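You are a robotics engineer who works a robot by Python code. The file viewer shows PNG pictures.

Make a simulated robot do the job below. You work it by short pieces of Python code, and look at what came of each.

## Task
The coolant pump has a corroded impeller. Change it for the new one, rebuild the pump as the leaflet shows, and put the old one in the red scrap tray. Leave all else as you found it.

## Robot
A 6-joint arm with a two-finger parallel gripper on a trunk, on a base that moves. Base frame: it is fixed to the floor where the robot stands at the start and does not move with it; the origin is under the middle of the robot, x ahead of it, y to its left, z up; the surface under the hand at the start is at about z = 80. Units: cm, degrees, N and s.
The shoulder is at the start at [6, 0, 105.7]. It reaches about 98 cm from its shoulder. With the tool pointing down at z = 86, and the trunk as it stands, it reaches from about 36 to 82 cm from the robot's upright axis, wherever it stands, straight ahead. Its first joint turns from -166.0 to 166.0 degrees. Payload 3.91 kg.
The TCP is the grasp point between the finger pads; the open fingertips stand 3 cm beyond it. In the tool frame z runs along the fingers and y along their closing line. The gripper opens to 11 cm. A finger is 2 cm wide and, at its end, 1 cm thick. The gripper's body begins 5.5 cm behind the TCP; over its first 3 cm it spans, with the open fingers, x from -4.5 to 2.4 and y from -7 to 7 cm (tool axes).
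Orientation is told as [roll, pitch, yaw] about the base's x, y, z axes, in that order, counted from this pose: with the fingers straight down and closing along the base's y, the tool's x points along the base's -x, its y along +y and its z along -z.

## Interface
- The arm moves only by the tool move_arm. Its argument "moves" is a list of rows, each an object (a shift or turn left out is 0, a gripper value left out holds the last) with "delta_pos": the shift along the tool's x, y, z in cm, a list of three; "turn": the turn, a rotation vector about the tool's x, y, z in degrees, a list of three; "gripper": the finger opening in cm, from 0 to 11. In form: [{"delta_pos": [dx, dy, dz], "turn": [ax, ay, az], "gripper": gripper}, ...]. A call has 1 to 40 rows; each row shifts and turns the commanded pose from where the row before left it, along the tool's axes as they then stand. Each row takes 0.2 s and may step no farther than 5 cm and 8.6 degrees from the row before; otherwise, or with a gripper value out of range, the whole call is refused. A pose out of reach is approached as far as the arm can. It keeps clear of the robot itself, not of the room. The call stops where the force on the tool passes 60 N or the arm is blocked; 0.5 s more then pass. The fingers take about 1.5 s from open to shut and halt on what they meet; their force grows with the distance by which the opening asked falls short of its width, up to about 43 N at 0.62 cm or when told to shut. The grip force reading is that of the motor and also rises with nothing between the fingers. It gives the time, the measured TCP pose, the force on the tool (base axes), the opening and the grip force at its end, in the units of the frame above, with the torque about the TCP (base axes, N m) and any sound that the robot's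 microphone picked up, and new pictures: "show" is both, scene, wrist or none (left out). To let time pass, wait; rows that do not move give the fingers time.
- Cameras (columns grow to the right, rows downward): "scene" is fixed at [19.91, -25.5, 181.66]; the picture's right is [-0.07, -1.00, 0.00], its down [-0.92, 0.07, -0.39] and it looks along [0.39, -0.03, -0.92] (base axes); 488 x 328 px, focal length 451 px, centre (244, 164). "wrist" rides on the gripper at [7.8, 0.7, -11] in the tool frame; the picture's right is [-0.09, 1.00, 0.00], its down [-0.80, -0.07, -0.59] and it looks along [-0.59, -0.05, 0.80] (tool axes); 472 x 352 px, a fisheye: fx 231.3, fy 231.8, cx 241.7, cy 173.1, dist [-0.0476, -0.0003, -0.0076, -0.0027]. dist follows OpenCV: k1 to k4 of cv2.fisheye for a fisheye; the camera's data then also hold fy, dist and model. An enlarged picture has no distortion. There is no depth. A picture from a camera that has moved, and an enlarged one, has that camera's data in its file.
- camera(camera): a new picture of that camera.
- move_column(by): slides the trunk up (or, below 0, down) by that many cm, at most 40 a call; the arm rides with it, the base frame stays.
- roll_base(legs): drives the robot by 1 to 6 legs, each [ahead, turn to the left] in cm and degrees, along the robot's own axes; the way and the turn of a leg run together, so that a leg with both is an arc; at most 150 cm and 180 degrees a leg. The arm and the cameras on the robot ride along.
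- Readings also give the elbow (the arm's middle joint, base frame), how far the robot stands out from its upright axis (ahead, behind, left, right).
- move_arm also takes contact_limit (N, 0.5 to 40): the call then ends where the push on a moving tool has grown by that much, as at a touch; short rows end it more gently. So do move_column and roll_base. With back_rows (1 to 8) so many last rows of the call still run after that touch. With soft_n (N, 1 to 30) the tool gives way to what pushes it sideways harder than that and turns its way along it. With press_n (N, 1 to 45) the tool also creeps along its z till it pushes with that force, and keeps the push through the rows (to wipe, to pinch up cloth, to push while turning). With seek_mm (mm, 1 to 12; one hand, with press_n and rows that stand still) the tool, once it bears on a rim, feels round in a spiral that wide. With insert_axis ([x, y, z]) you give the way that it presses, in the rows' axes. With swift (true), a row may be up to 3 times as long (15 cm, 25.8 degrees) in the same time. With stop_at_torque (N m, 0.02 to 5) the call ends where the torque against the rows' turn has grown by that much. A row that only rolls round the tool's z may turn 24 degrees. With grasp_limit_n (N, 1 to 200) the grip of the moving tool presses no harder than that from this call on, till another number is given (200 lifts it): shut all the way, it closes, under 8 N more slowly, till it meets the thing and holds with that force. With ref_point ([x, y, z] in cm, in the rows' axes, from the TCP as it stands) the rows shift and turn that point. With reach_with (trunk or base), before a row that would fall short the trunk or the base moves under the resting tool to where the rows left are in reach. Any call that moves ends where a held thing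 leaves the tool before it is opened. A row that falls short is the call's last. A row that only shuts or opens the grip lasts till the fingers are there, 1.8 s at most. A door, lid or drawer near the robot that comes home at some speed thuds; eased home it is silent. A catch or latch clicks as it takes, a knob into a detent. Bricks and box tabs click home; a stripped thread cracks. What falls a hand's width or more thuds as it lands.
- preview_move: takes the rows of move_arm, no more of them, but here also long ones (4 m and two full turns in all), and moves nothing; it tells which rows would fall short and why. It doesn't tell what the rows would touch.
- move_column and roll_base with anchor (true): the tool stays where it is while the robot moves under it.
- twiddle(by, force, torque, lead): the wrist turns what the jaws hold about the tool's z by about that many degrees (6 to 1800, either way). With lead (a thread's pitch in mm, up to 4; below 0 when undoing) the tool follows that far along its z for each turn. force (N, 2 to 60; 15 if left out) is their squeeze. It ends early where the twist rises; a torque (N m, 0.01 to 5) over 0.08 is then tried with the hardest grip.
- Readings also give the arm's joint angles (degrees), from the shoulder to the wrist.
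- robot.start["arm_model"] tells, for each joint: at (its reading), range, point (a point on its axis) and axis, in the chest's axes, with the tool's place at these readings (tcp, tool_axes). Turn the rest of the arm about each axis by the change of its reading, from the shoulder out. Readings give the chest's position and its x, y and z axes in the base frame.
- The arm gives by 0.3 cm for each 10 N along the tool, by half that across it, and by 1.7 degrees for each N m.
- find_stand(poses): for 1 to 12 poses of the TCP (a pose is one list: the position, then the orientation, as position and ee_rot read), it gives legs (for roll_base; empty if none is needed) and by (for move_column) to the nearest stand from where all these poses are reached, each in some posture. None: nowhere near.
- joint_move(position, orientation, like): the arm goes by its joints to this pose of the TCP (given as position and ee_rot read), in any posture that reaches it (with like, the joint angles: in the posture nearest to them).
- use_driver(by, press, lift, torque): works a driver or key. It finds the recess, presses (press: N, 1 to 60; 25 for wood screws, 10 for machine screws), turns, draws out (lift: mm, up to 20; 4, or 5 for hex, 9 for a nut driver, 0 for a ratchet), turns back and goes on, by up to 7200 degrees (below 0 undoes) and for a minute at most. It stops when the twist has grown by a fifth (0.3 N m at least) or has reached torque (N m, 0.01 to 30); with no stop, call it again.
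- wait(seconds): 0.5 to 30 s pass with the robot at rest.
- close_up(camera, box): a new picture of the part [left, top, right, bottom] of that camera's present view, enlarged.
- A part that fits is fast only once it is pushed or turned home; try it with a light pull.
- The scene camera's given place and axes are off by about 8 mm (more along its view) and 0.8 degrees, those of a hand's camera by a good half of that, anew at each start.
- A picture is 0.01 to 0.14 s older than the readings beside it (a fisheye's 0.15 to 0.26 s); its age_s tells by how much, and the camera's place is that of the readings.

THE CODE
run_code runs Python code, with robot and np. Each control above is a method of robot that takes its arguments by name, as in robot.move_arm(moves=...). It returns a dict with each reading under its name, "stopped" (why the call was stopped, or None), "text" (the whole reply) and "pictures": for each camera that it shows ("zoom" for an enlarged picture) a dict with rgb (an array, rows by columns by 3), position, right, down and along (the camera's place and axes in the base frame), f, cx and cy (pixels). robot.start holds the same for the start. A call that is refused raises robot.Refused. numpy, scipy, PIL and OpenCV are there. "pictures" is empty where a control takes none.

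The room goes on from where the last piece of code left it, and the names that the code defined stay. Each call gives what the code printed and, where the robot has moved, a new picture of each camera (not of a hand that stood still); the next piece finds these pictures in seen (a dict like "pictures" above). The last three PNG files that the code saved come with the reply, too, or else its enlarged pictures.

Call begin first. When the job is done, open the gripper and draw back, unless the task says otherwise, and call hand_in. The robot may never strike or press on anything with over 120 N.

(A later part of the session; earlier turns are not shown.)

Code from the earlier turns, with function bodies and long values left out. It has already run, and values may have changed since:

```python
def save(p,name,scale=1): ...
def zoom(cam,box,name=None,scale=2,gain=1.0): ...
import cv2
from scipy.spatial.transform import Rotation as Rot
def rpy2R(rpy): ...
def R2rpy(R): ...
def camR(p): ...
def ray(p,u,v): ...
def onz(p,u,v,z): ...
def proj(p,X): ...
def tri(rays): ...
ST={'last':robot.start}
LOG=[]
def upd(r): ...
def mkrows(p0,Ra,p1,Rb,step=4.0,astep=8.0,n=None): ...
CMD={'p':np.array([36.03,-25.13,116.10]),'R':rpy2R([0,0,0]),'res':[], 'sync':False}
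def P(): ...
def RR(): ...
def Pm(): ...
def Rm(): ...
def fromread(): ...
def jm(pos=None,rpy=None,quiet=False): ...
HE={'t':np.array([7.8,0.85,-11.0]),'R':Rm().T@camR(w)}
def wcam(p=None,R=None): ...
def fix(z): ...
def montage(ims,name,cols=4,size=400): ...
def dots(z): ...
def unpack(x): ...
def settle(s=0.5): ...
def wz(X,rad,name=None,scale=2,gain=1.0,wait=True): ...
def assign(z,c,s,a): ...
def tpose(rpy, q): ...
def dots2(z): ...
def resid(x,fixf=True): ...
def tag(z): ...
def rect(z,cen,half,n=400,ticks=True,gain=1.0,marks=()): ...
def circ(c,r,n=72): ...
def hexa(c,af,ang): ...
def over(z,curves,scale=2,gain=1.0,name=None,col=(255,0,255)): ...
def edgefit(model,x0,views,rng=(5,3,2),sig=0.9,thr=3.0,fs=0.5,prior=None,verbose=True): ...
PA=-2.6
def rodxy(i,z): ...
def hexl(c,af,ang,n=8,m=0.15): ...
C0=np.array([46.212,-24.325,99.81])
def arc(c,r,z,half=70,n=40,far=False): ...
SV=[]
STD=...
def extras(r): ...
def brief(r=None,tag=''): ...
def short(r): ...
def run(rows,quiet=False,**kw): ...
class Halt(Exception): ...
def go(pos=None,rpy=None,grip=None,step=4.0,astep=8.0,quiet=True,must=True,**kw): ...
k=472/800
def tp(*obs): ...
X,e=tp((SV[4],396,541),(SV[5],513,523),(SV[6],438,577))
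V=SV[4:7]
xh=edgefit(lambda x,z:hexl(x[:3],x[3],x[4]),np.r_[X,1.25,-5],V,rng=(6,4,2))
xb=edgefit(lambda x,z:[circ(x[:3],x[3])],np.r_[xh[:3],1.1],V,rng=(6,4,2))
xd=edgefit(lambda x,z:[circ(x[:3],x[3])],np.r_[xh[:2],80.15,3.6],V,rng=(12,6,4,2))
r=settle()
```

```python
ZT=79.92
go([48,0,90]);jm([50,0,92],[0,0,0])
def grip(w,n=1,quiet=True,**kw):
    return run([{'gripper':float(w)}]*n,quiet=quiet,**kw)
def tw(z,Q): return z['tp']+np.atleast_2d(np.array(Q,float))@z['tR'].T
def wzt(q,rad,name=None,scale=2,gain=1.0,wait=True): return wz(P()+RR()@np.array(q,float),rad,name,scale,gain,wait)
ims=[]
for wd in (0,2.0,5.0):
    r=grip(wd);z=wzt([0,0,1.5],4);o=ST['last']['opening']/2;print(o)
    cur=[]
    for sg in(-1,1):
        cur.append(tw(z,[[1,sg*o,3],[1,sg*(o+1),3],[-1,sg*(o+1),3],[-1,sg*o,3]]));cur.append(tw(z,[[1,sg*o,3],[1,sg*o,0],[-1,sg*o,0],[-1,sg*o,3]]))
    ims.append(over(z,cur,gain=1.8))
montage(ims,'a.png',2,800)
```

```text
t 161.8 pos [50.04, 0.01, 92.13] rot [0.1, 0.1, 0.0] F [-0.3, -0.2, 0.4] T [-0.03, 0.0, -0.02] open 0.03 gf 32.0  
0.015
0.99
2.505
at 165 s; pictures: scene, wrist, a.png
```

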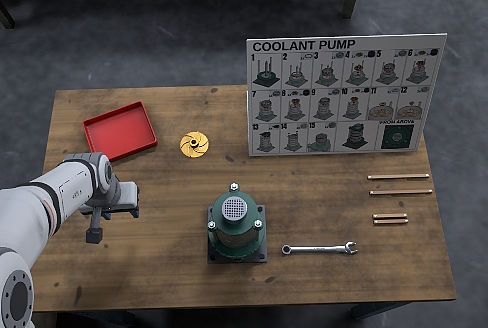

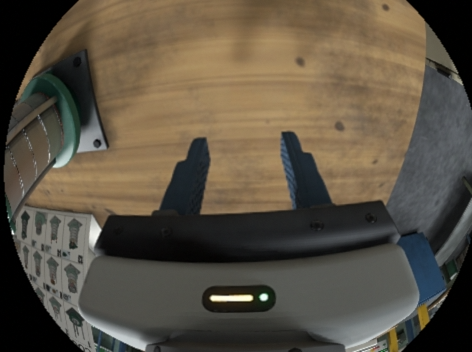

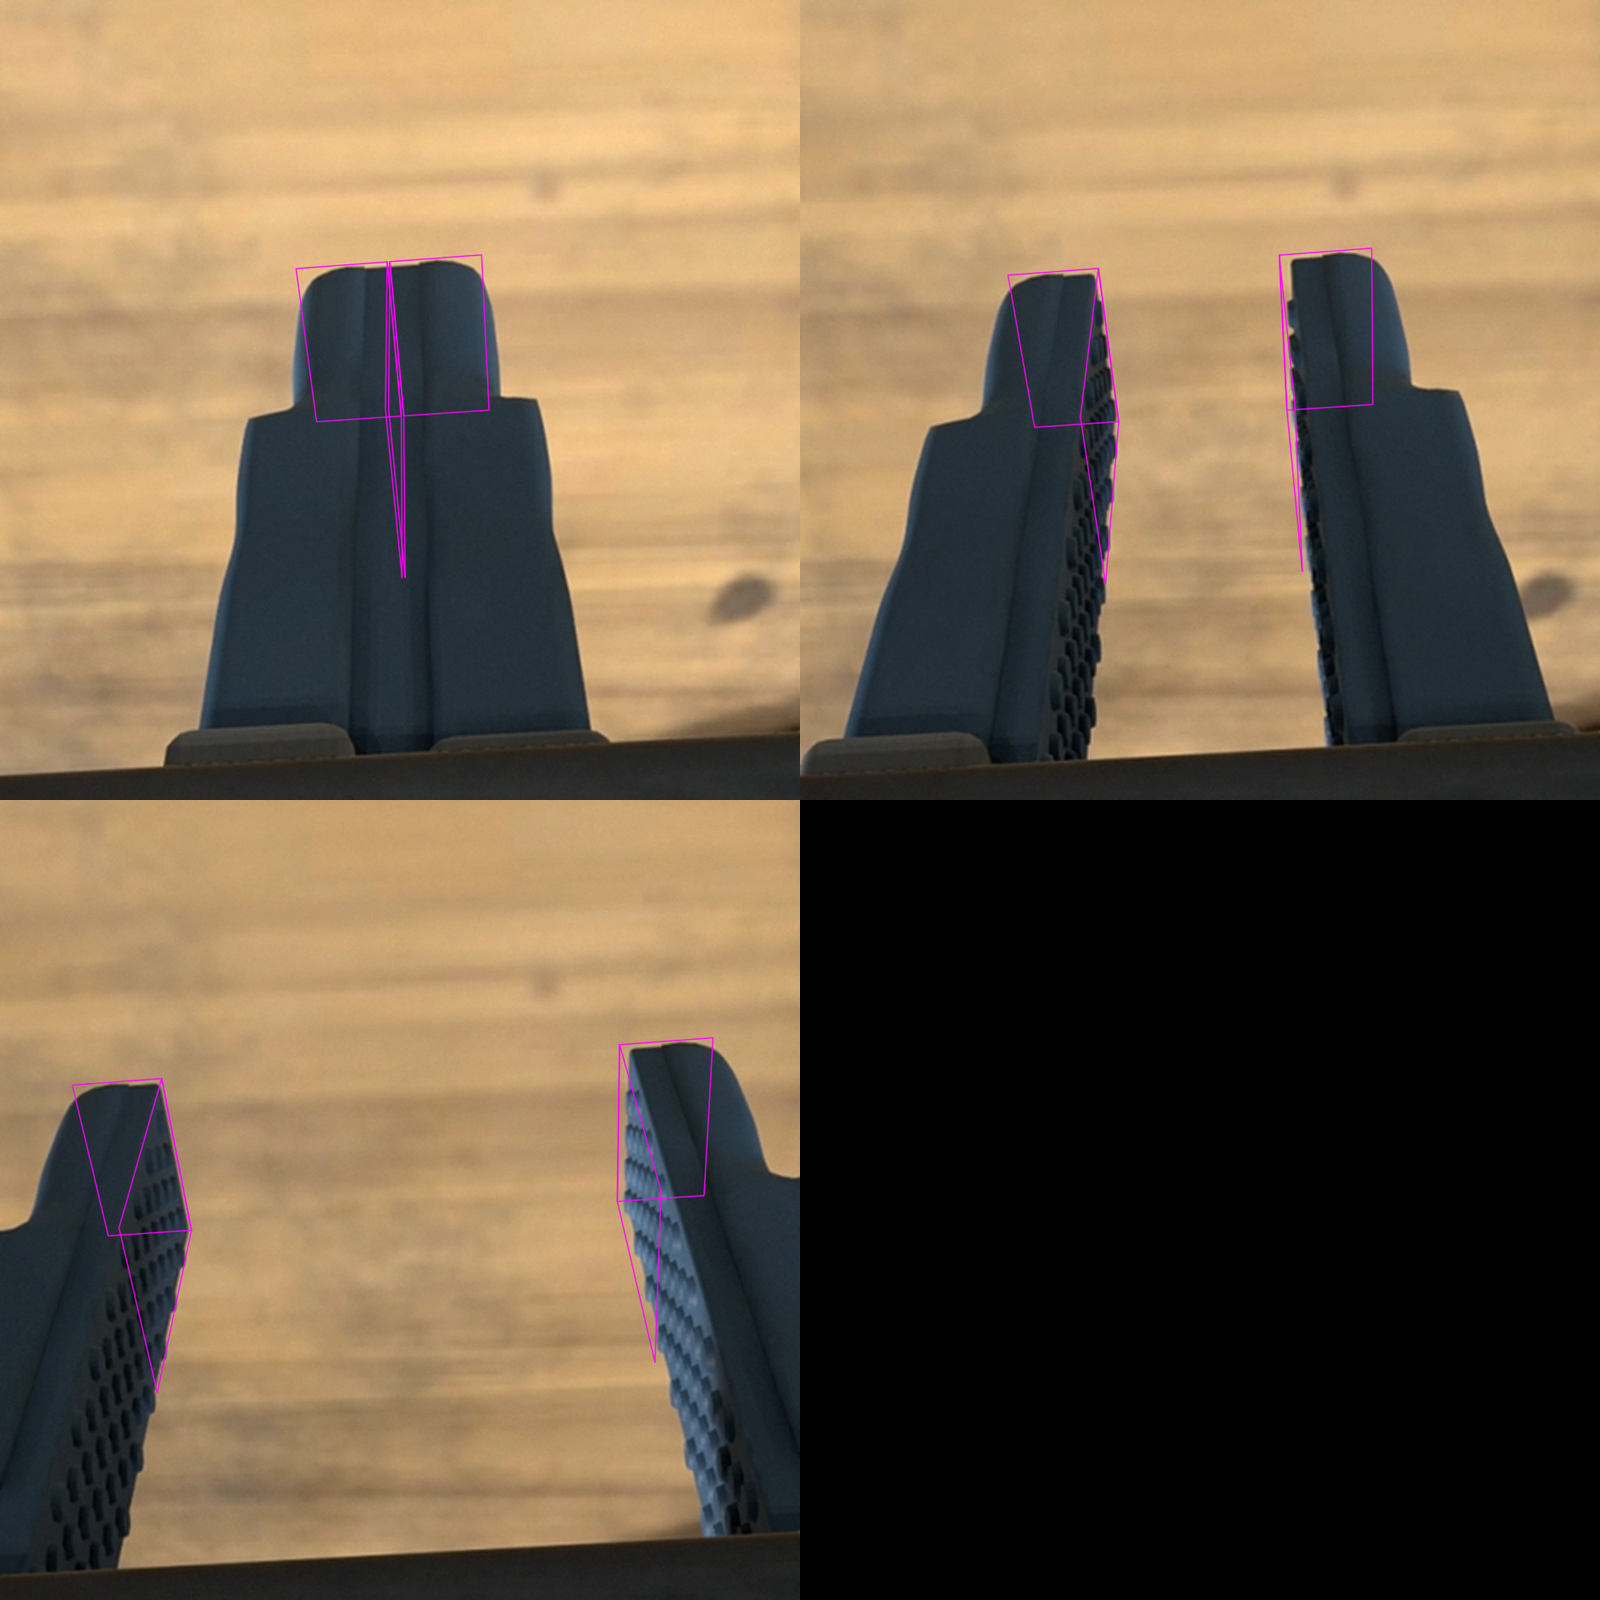

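```python
grip(7)
go([50,-5,105],[0,0,-90])
SIDE=[]
# camera on the +y side, looking toward -y and down
Rs=Rot.from_euler('x',-30,degrees=True).as_matrix()@rpy2R([0,0,-90])
print(Rs, Rs@HE['R'][:,2])
print(robot.preview_move(moves=mkrows(P(),RR(),[46.2,-11.5,98],Rs))['text'])
go([46.2,-11.5,98],Rs)
SIDE.append(wz([46.2,-24.3,92],9,'a.png',2,1.5))
SIDE.append(wz([46.2,-21.3,97.5],4.5,'b.png',2,1.5))
SIDEPOSE=(P(),RR())
```

```text
[[-0.     1.     0.   ]
 [ 0.866  0.    -0.5  ]
 [-0.5   -0.    -0.866]] [-0.058 -0.914 -0.402]
every row is in reach
at 171 s; pictures: scene, wrist, a.png, b.png
```

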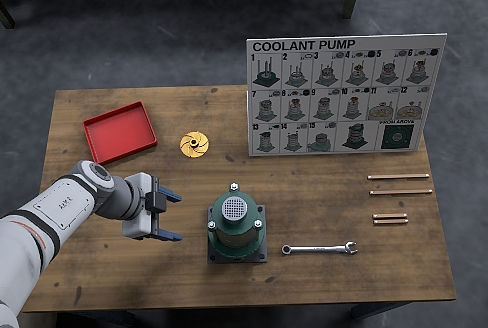

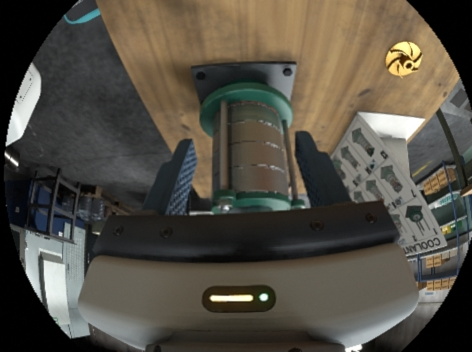

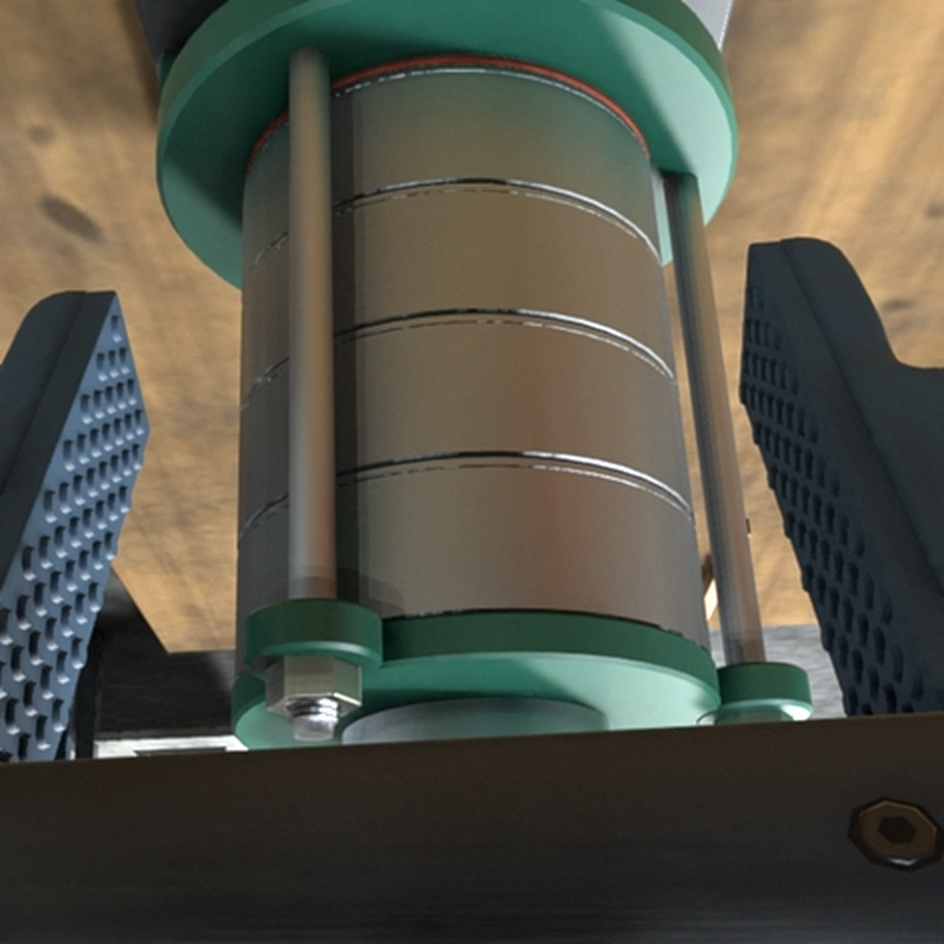

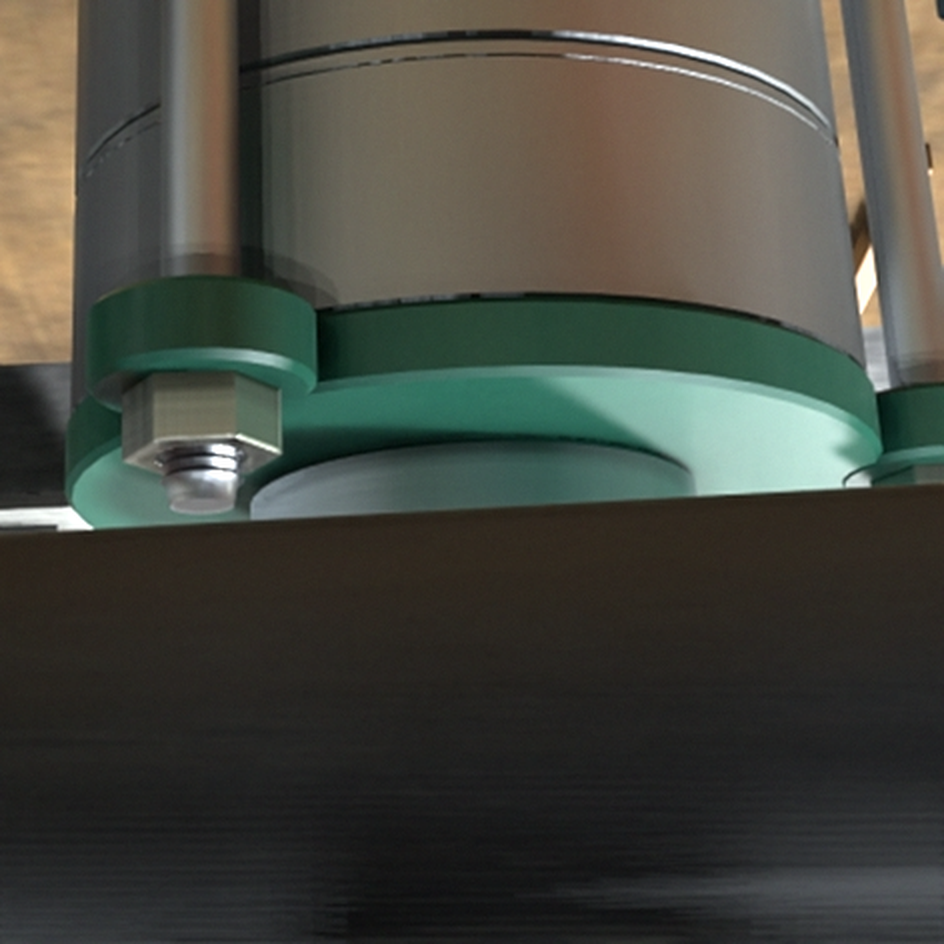

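```python
def oncyl(z,u,v,r,c=C0):
    o,d=ray(z,u,v);a=d[:2]@d[:2];b=2*(o[:2]-c[:2])@d[:2];cc=(o[:2]-c[:2])@(o[:2]-c[:2])-r*r
    t=(-b-np.sqrt(b*b-4*a*cc))/2/a;return o+t*d
def raydist(z,u,v,c=C0):
    o,d=ray(z,u,v);n=np.array([-d[1],d[0]]);n/=np.linalg.norm(n);return (c[:2]-o[:2])@n
z=SIDE[0]
print('radius',raydist(z,240/2,450/2),raydist(z,686/2,450/2))
for n_,v in dict(gb=56,gt=66,s1=183,s2=314,s3=457,top=611).items(): print(n_,oncyl(z,480/2,v/2,4.5))
go([46.2,-11.5,102.5],Rs)
SIDE.append(wz([46.2,-23,97.5],6.5,'a.png',2,1.3))
go([50,-8,106],[0,0,-90]);go([46.2,-24.3,108],[0,0,0]);jm()
```

```text
radius 4.417378713452571 -4.495249560864608
gb [ 47.142 -19.922  85.136]
gt [ 47.128 -19.919  85.38 ]
s1 [ 46.979 -19.891  88.105]
s2 [ 46.826 -19.867  90.894]
s3 [ 46.674 -19.849  93.664]
top [ 46.525 -19.836  96.373]
 t 177.5 pos [46.16, -24.23, 107.99] rot [-0.1, -0.1, -0.1] F [0.1, 0.2, 0.8] T [0.0, 0.0, -0.01] open 7.02 gf 0.0
at 177 s; pictures: scene, wrist, a.png
```

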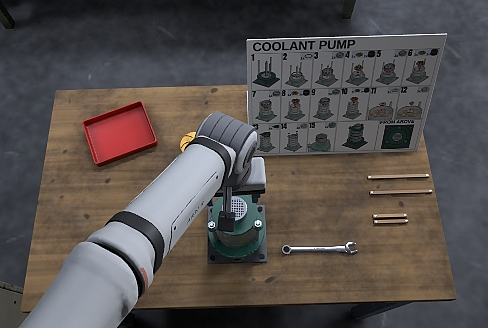

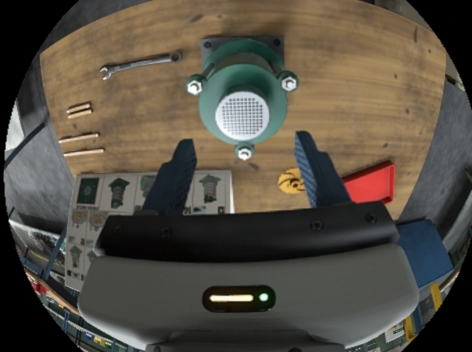

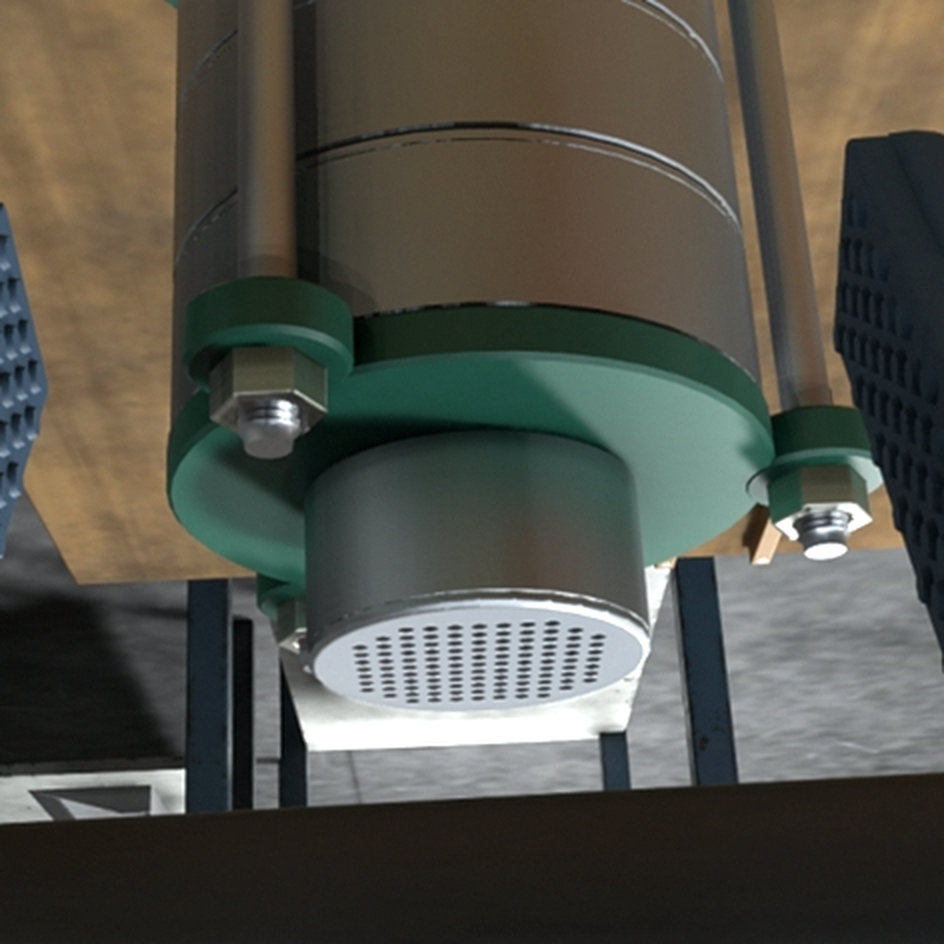

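```python
def F(): return np.array(ST['last'].get('mean force',ST['last']['wrist_force']),float)
def Tq(): return np.array(ST['last']['wrist_torque'],float)
def mf(s=0.6):
    settle(s);return F()
grip(6.0)
jm([C0[0],C0[1],104],[0,0,0])
r=go([C0[0],C0[1],100.9],step=0.5,contact_limit=5,quiet=False)
print(mf())
r=grip(0,quiet=False);print(mf());brief()
for i in range(6):
    r=go(P()+[0,0,0.1]);print(mf(),Tq(),Pm())
    if abs(F()[2])>12: break
wzt([0,0,2],5,'a.png');
```

```text
t 179.1 pos [46.14, -24.31, 104.06] rot [-0.1, -0.1, -0.1] F [0.6, 0.1, 0.5] T [0.0, 0.04, 0.04] open 6.0 gf 0.1  
 t 180.9 pos [46.25, -24.4, 100.9] rot [-0.1, -0.1, -0.1] F [-0.5, 0.1, 1.1] T [-0.01, 0.04, 0.01] open 6.0 gf 0.0  
[-0.32  0.05 -0.12]
 t 182.6 pos [46.25, -24.42, 100.87] rot [-0.2, -0.1, -0.1] F [-0.3, -3.7, 1.2] T [0.01, -0.02, -0.01] open 4.9 gf 42.5  {'mean force': [-0.34, -1.79, 0.28], 'heard': 'pop'}
[-0.51 -2.92  0.57]
 t 183.2 pos [46.25, -24.42, 100.87] rot [-0.2, -0.1, -0.1] F [-0.5, -3.2, 0.2] T [-0.08, 0.04, 0.01] open 4.9 gf 42.8  {'mean force': [-0.51, -2.92, 0.57]}
[-0.57 -3.7  -1.52] [-0.07 -0.01  0.01] [ 46.25 -24.42 100.88]
[-0.18 -0.1  -0.55] [-0.01  0.01  0.01] [ 46.18 -24.36 100.99]
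[ 0.12 -2.31 -1.3 ] [-0.09 -0.03  0.  ] [ 46.22 -24.12 101.1 ]
[-0.01 -0.34 -0.23] [-0.01 -0.02 -0.02] [ 46.27 -24.32 101.33]
[ 0.18 -0.55 -0.37] [ 0.02  0.   -0.01] [ 46.14 -24.47 101.43]
[-0.16 -0.23 -0.09] [-0.01 -0.02  0.  ] [ 46.17 -24.42 101.56]
at 190 s; pictures: scene, wrist, a.png
```

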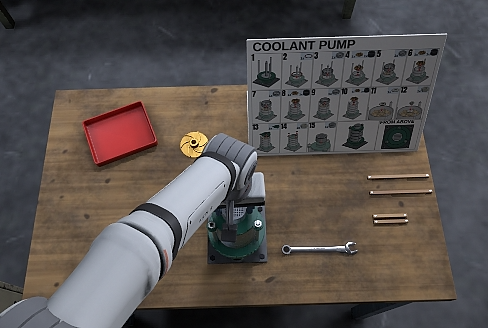

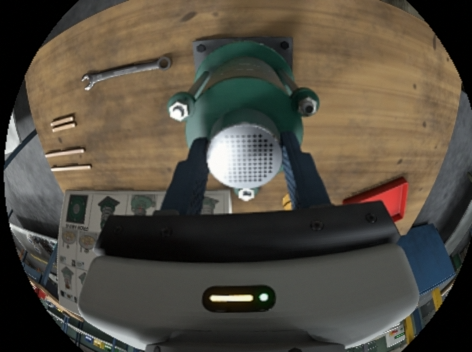

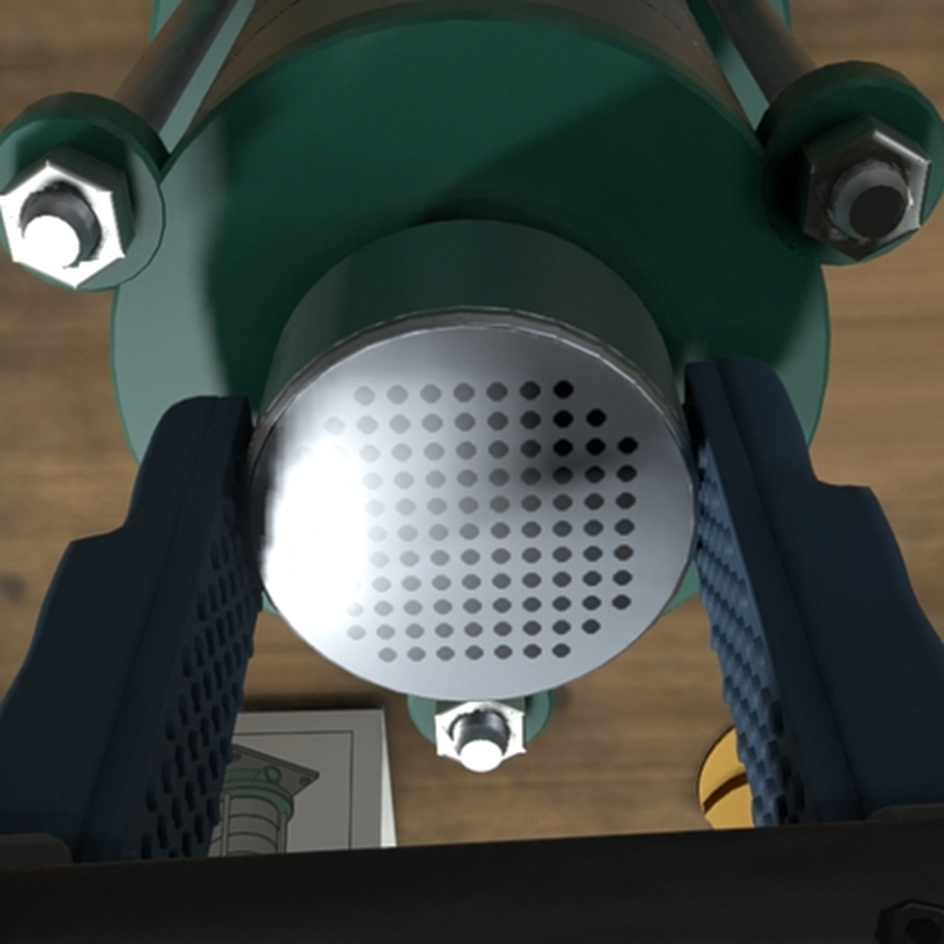

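```python
def touch(z_to,step=0.1,lim=3,quiet=False):
    """straight down till contact; keeps my x,y command"""
    p=P();R=RR()
    r=go([p[0],p[1],z_to],step=step,contact_limit=lim)
    if r['stopped']:
        CMD['p'][:2]=p[:2];CMD['R']=R
    return bool(r['stopped'])
_brief=brief
def brief(r=None,tag=''):
    r=r or ST['last']
    ex={k:v for k,v in extras(r).items() if not k.startswith('stopped in')}
    print(tag,'t',r.get('clock'),'pos',r['position'],'rot',r['ee_rot'],'F',r['wrist_force'],'T',r['wrist_torque'],'open',r['opening'],'gf',r['grip_force'],('STOP: '+str(r['stopped'])[:90]) if r['stopped'] else '',ex or '')
go([C0[0],C0[1],103.5],step=0.3,contact_limit=8)
go([C0[0],C0[1],108])
zz=wz([46.2,-24.3,97],6.5,'a.png')
go([56,14,108]);go([56,14,86]);jm()
print(touch(83.0));print(mf())
STORE={'strainer':(P(),RR())}
grip(6.2);go(P()+[0,0,7]);
z_=wz([56,14,82],5,'b.png')
```

```text
t 198.4 pos [55.91, 14.14, 86.12] rot [0.0, 0.0, -0.1] F [0.6, 0.3, 0.3] T [0.02, 0.03, -0.04] open 4.9 gf 42.5  
 t 204.1 pos [56.1, 14.02, 83.75] rot [0.0, -0.1, -0.1] F [-0.2, 0.4, 1.2] T [-0.02, -0.01, 0.01] open 4.9 gf 43.1 STOP: stopped in row 26: the force on the tool changed by as much as was asked; the commanded po 
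True
[-0.11  0.11  0.89]
at 207 s; pictures: scene, wrist, a.png, b.png
```

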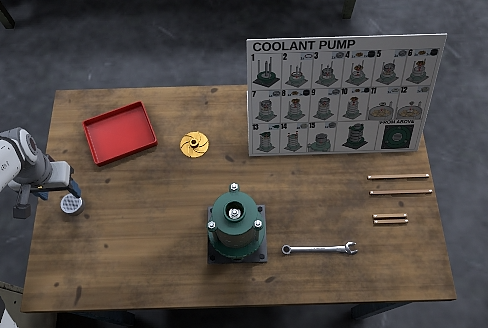

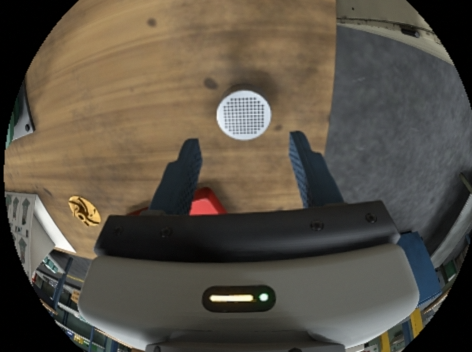

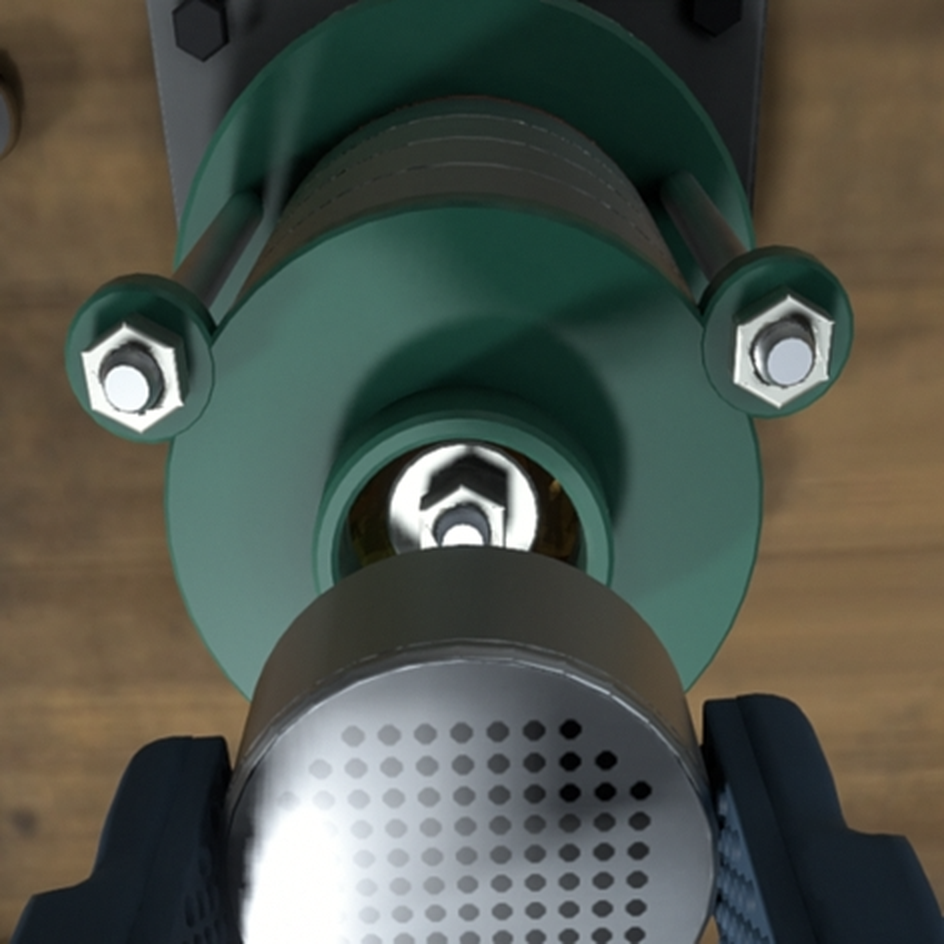

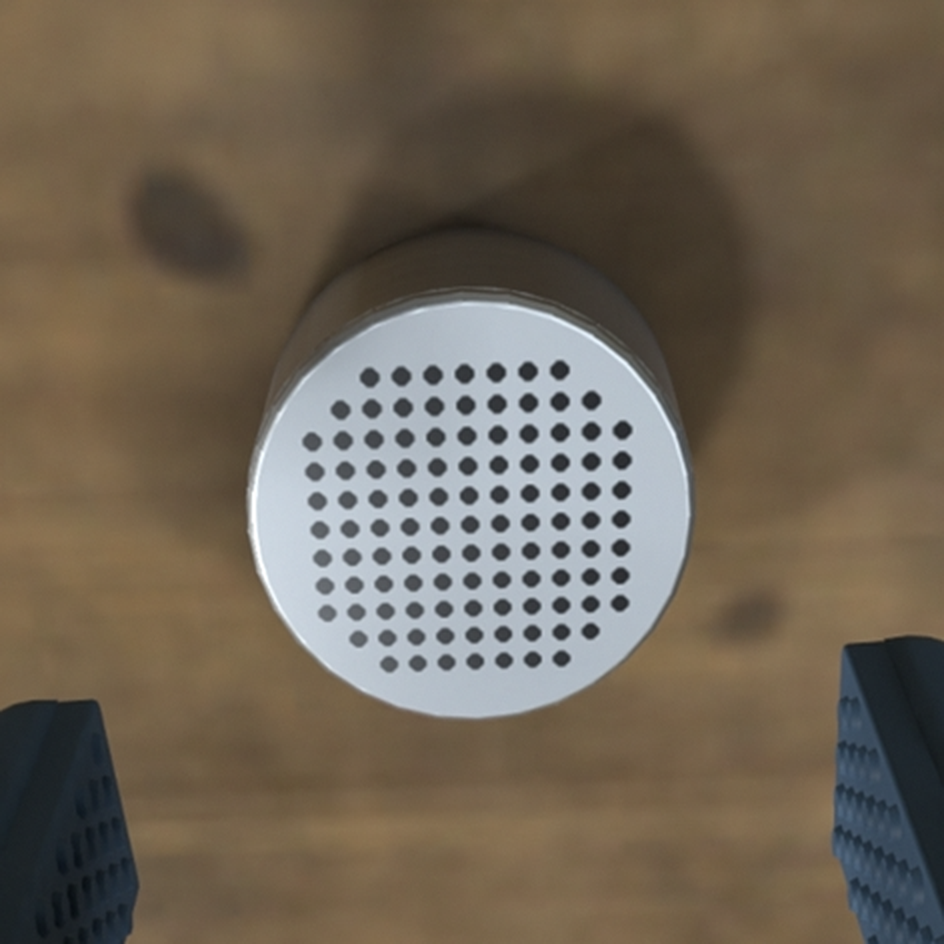

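```python
YO=0.04   # finger mid-plane, tool y
def tcp_for(X,R): return np.array(X,float)-R@np.array([0,YO,0])
go([56,10,106],grip=2.4);go([51.4,-24.5,106])
R_=rpy2R([0,0,PA]);jm(tcp_for(rodxy(0,103),R_),R_)
zz=wz([48,-24.3,97.5],5.5,'a.png')
print(touch(100.28,step=0.3,lim=4))
grip(0,quiet=False);print(mf())
for i in range(6):
    r=run([{'turn':[0,0,-2]}],quiet=True);settle();print(r['ee_rot'],F(),Tq(),ST['last']['opening'],extras(r))
wzt([0,0,2.5],2.5,'b.png');
```

```text
t 211.1 pos [51.38, -24.7, 102.86] rot [-0.1, -0.1, -2.4] F [-0.2, -0.6, 0.4] T [0.01, -0.02, -0.02] open 2.4 gf 0.1  
False
 t 214.7 pos [51.4, -24.69, 100.28] rot [-0.2, 0.0, -2.4] F [-0.2, -2.0, -0.5] T [-0.1, -0.08, -0.04] open 1.2 gf 43.6  {'mean force': [-0.27, -1.22, 0.13]}
[-0.33 -2.33  0.17]
[-0.3, -0.2, -0.8] [ 2.5  -0.66  0.37] [ 0.03 -0.07 -0.05] 1.2 {}
[-0.4, -0.2, 1.1] [ 2.73 -0.25  0.69] [-0.09 -0.14  0.  ] 1.2 {}
[-0.2, 0.1, 3.2] [ 2.97 -0.39  0.65] [-0.01 -0.1  -0.03] 1.2 {}
[-0.2, -0.1, 5.2] [ 3.08 -0.66  0.87] [ 0.02  0.   -0.08] 1.2 {}
[-0.2, -0.2, 7.0] [ 3.15 -0.14  1.08] [ 0.03 -0.09 -0.06] 1.2 {}
[-0.2, 0.0, 9.2] [ 3.11 -0.45  1.1 ] [ 0.07 -0.04  0.03] 1.2 {}
at 222 s; pictures: scene, wrist, a.png, b.png
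```

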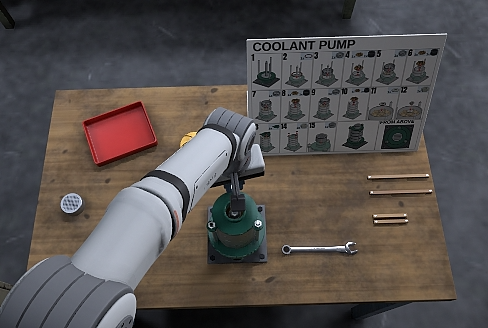

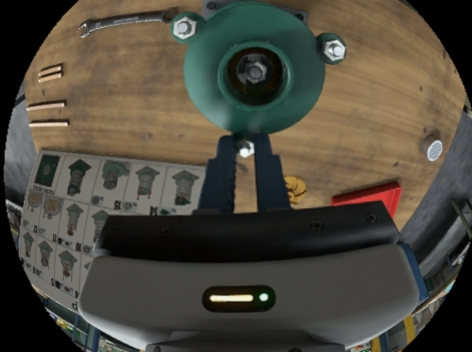

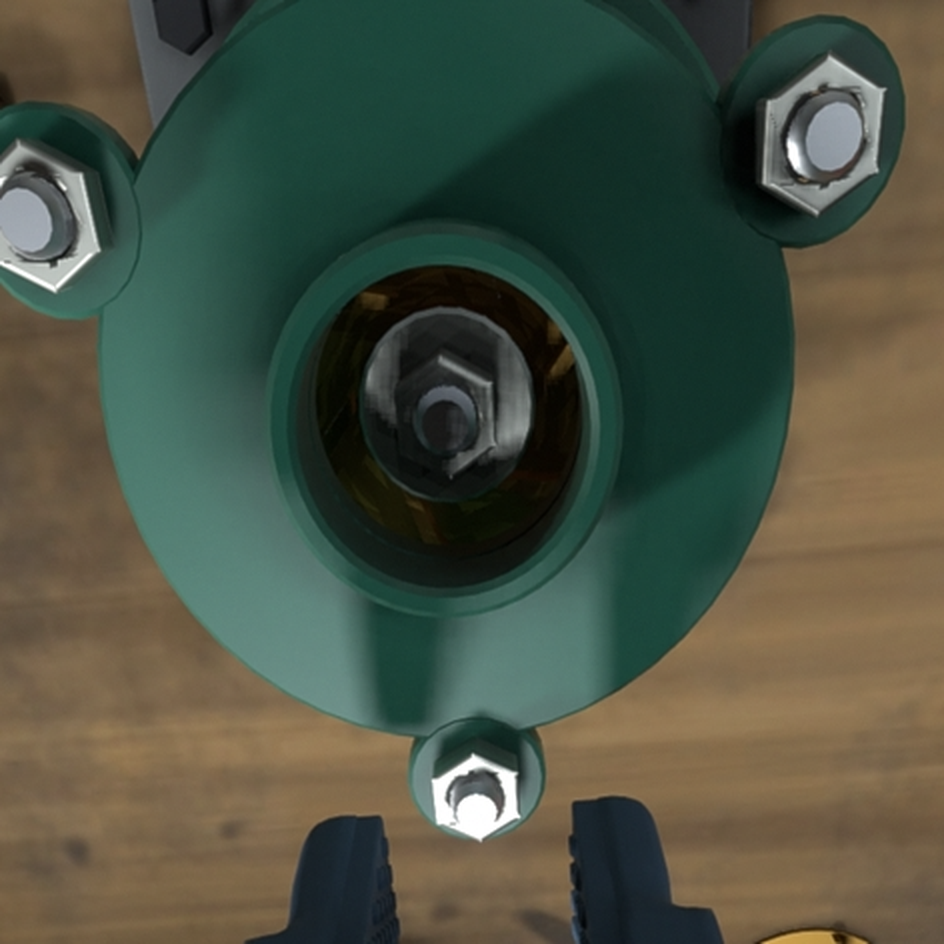

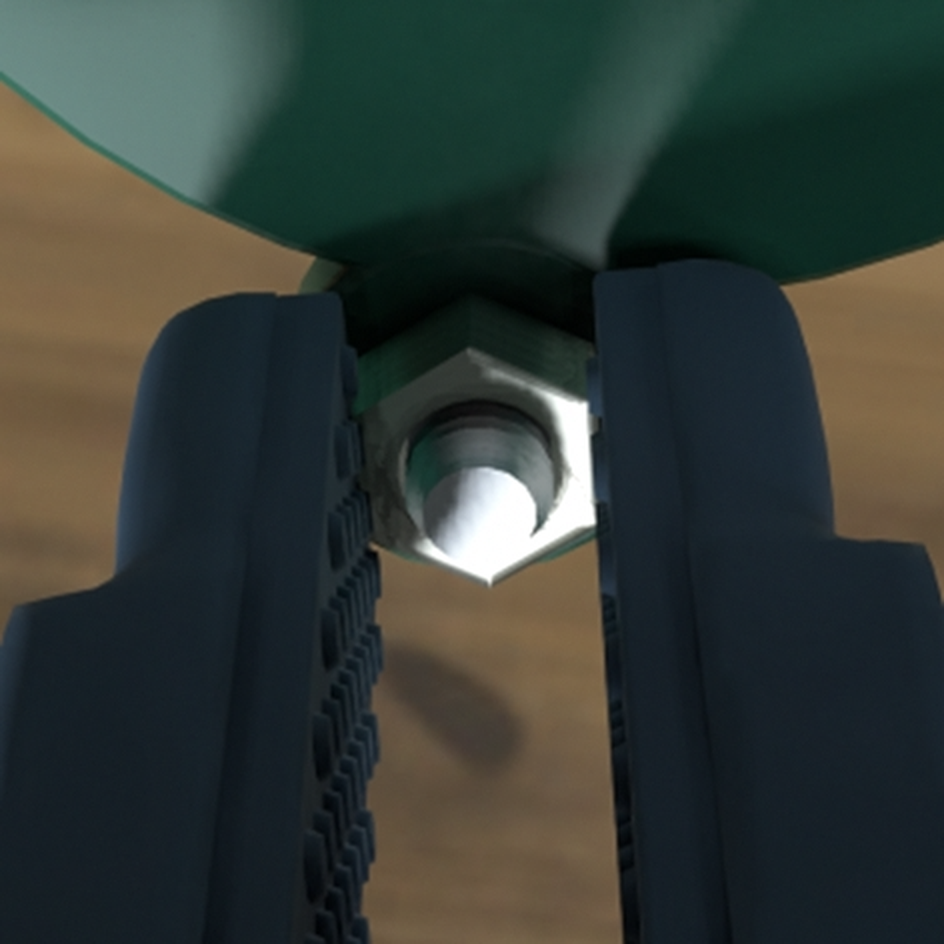

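```python
def twid(**kw):
    r=upd(robot.twiddle(**kw));fromread();brief(r);return r
r=twid(by=-720,force=20,lead=-1.25)
print(r['text'])
zz=wzt([0,0,2.5],2.5,'b.png');
```

```text
t 277.4 pos [51.46, -24.75, 100.57] rot [0.5, 0.0, 9.5] F [-0.8, 0.0, 0.0] T [-0.01, 0.01, 0.0] open 2.03 gf 0.1  {'mean force': [-0.05, 0.07, 0.0], 'fingers rolled': -720.0, 'strokes': 6}
clock: 277.4
position: [51.46, -24.75, 100.57]
ee_rot: [0.5, 0.0, 9.5]
wrist_force: [-0.8, 0.0, 0.0]
mean force: [-0.05, 0.07, 0.0]
wrist_torque: [-0.01, 0.01, 0.0]
opening: 2.03
grip_force: 0.1
joint angles: [28.7, 24.6, 0.0, 102.9, 0.5, 52.8, -38.5]
elbow: [23.73, -9.31, 140.27]
trunk travel left (down, up): [-48.2, 12.8]
robot x, y, heading: [-0.15, -0.41, -0.1]
stands out: [57.2, 26.0, 26.3, 30.7]
chest position: [-0.06, -0.06, 105.75]
chest axes: [[1.0, 0.0, -0.0001], [0.0, 1.0, 0.0], [0.0001, 0.0, 1.0]]
fingers rolled: -720.0
strokes: 6
at 278 s; pictures: scene, wrist, b.png
```

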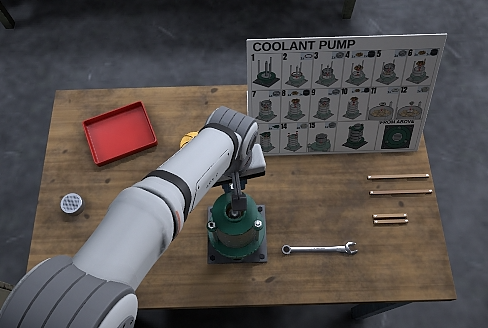

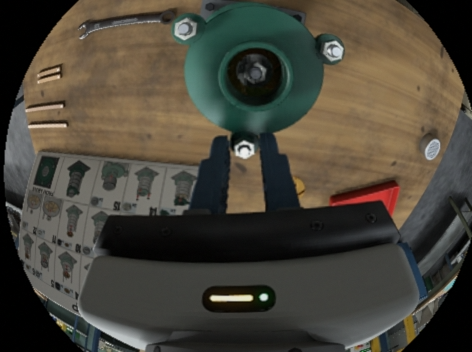

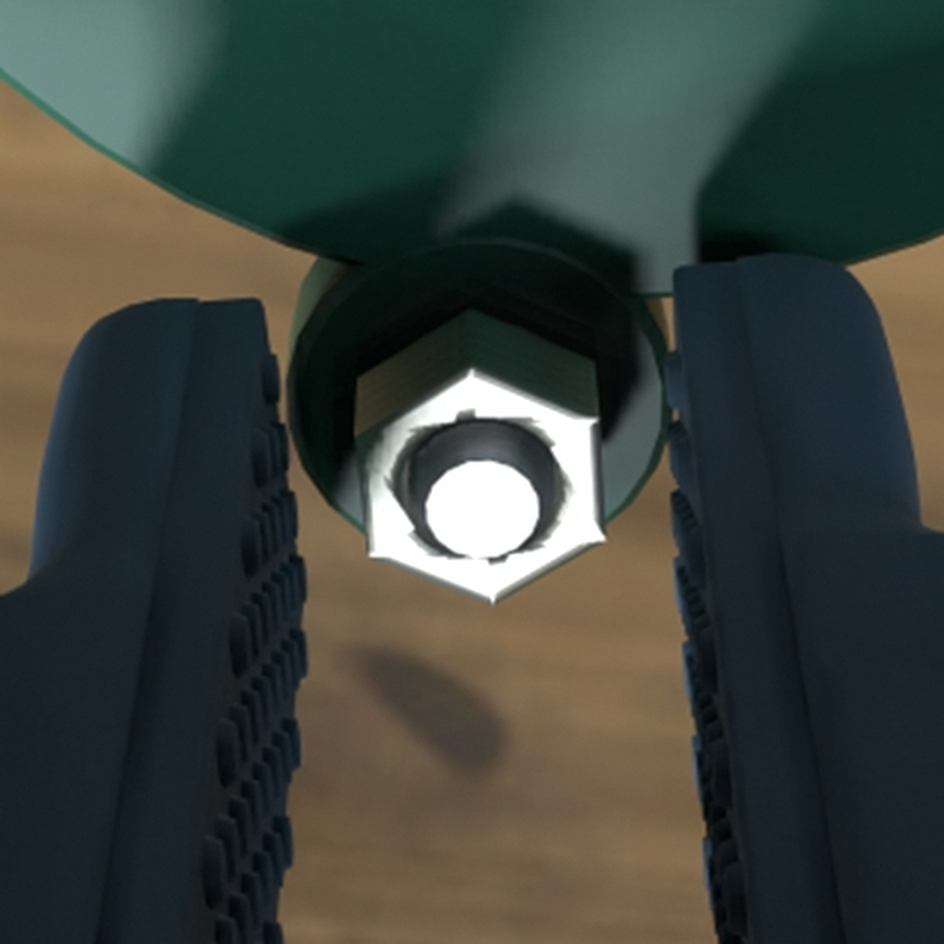

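```python
def shift(z,d):
    z['tp']=z['tp']+np.array(d,float);return fix(z)
def nutz(z,xy,ztip,z0,ang0=None,verbose=True):
    """nut top height and flat angle, with the rod tip as the reference"""
    x=edgefit(lambda x,z_:[circ([x[0],x[1],ztip],0.3,30)],xy[:2],[z],rng=(14,8,4),verbose=False)
    best=None
    for a0 in ([ang0] if ang0 is not None else range(0,60,10)):
        y=edgefit(lambda y,z_:hexl([x[0],x[1],y[0]],1.26,y[1]),[z0,a0],[z],rng=(10,6,3),verbose=False)
        sc=edgescore(z,hexl([x[0],x[1],y[0]],1.26,y[1]))
        if best is None or sc>best[0]: best=(sc,y)
    if verbose: print('tip off',x-np.array(xy[:2]),'nut top',best[1][0].round(3),'ang',(best[1][1]%60).round(1))
    return x,best[1]
def edgescore(z,cs):
    g=cv2.GaussianBlur(z['rgb'].astype(np.float32),(0,0),1.0)
    uv=np.vstack([proj(z,m) for m in cs]);tn=np.vstack([np.gradient(proj(z,m),axis=0) for m in cs])
    nn=np.c_[tn[:,1],-tn[:,0]];nn/=np.linalg.norm(nn,axis=1)[:,None]+1e-9
    pts=(uv[:,None]+nn[:,None]*np.array([-1,1.])[None,:,None]-.5).astype(np.float32)
    v=cv2.remap(g,pts[...,0],pts[...,1],cv2.INTER_LINEAR)
    return np.sqrt(np.linalg.norm(v[:,1]-v[:,0],axis=1)).mean()
x,y=nutz(zz,rodxy(0,0),98.31,98.06)
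R_=rpy2R([0,0,y[1]%60-30]);jm(tcp_for(rodxy(0,100.53),R_),R_)
r=twid(by=-1800,force=20,lead=-1.25)
zz=wzt([0,0,2.5],2.5,'b.png');
```

```text
tip off [ 0.069 -0.092] nut top 98.055 ang 38.8
 t 278.5 pos [51.49, -24.71, 100.56] rot [0.0, 0.2, 9.0] F [-0.6, -0.1, 0.7] T [-0.04, 0.01, -0.01] open 2.03 gf 0.1  
 t 335.3 pos [51.35, -24.69, 101.32] rot [0.6, -0.3, 118.9] F [-0.4, -0.5, -0.1] T [0.01, 0.01, 0.0] open 1.24 gf 20.5 STOP: it has come off its thread and is still held {'fingers rolled': -830.0, 'strokes': 6}
at 336 s; pictures: scene, wrist, b.png
```

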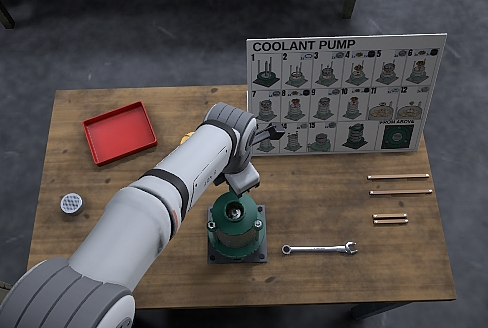

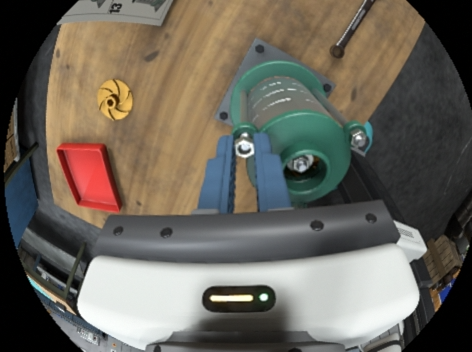

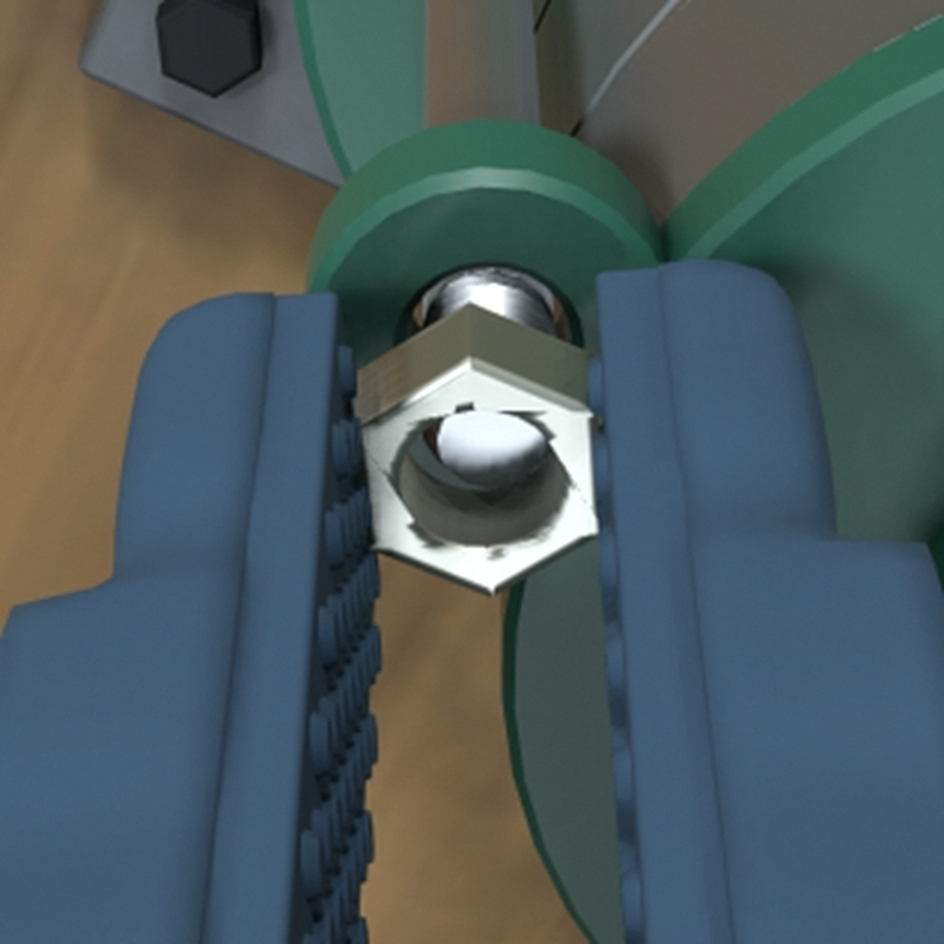

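```python
ZS=104.5
def up(z=ZS,slow=1.5,lim=6):
    p=P()
    if slow:
        r=go([p[0],p[1],p[2]+slow],step=0.25,contact_limit=lim)
        if r['stopped']: raise Halt('snag')
    go([p[0],p[1],max(z,P()[2])])
def putdown(name,xy,ztcp,yaw=0,opn=None,lim=2.5,back=7):
    R_=rpy2R([0,0,yaw])
    go([xy[0],xy[1],P()[2]],R_);go([xy[0],xy[1],ztcp+1.0]);jm(quiet=True)
    ok=touch(ztcp-0.5,step=0.08,lim=lim)
    if not ok: raise Halt('no touch')
    STORE[name]=(P(),RR(),ST['last']['opening'])
    grip(opn if opn else ST['last']['opening']+0.9)
    go(P()+[0,0,1.5],step=0.5);go(P()+[0,0,back-1.5])
up()
putdown('nut0',(48,-44),83.07)
wz([48,-44,80.5],2.5,'a.png')
go([48,-44,ZS])
R_=rpy2R([0,0,PA]);go(tcp_for(rodxy(2,ZS),R_),R_,grip=2.4);jm(tcp_for(rodxy(2,101.5),R_),R_)
print(touch(100.28,step=0.3,lim=4))
grip(0,quiet=False);print(mf())
for i in range(5):
    r=run([{'turn':[0,0,-2]}],quiet=True);settle();print(r['ee_rot'],F(),Tq(),ST['last']['opening'],extras(r))
wzt([0,0,2.5],2.5,'b.png');
```

```text
t 347.5 pos [47.89, -44.1, 83.18] rot [0.2, -0.3, 0.0] F [-0.7, -0.2, 0.0] T [0.01, 0.01, 0.02] open 1.18 gf 43.1 STOP: stopped in row 15: the force on the tool changed by as much as was asked; the commanded po 
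 t 353.9 pos [43.41, -28.71, 101.44] rot [0.1, 0.2, -2.4] F [0.3, -0.5, 0.5] T [0.0, -0.01, -0.01] open 2.39 gf 0.0  
False
 t 356.1 pos [43.43, -28.78, 100.23] rot [0.1, -0.3, -2.4] F [0.0, 0.9, 0.4] T [-0.02, -0.03, 0.01] open 1.18 gf 43.1  {'mean force': [-0.3, 0.2, 0.11]}
[ 0.43 -0.43  0.1 ]
[0.0, -0.1, -0.6] [-0.78  0.43 -0.3 ] [ 0.03  0.   -0.06] 1.18 {}
[0.0, -0.1, 1.1] [-0.63  0.23 -2.61] [-0.02  0.05 -0.06] 1.18 {}
[0.1, -0.1, 3.2] [-1.05  1.05 -2.6 ] [ 0.04  0.01 -0.06] 1.18 {}
[0.2, 0.0, 5.1] [-1.33  0.75 -2.83] [-0.05  0.   -0.03] 1.18 {}
[0.3, 0.2, 7.0] [-1.22  1.05 -2.42] [ 0.1   0.08 -0.01] 1.18 {}
at 363 s; pictures: scene, wrist, a.png, b.png
```

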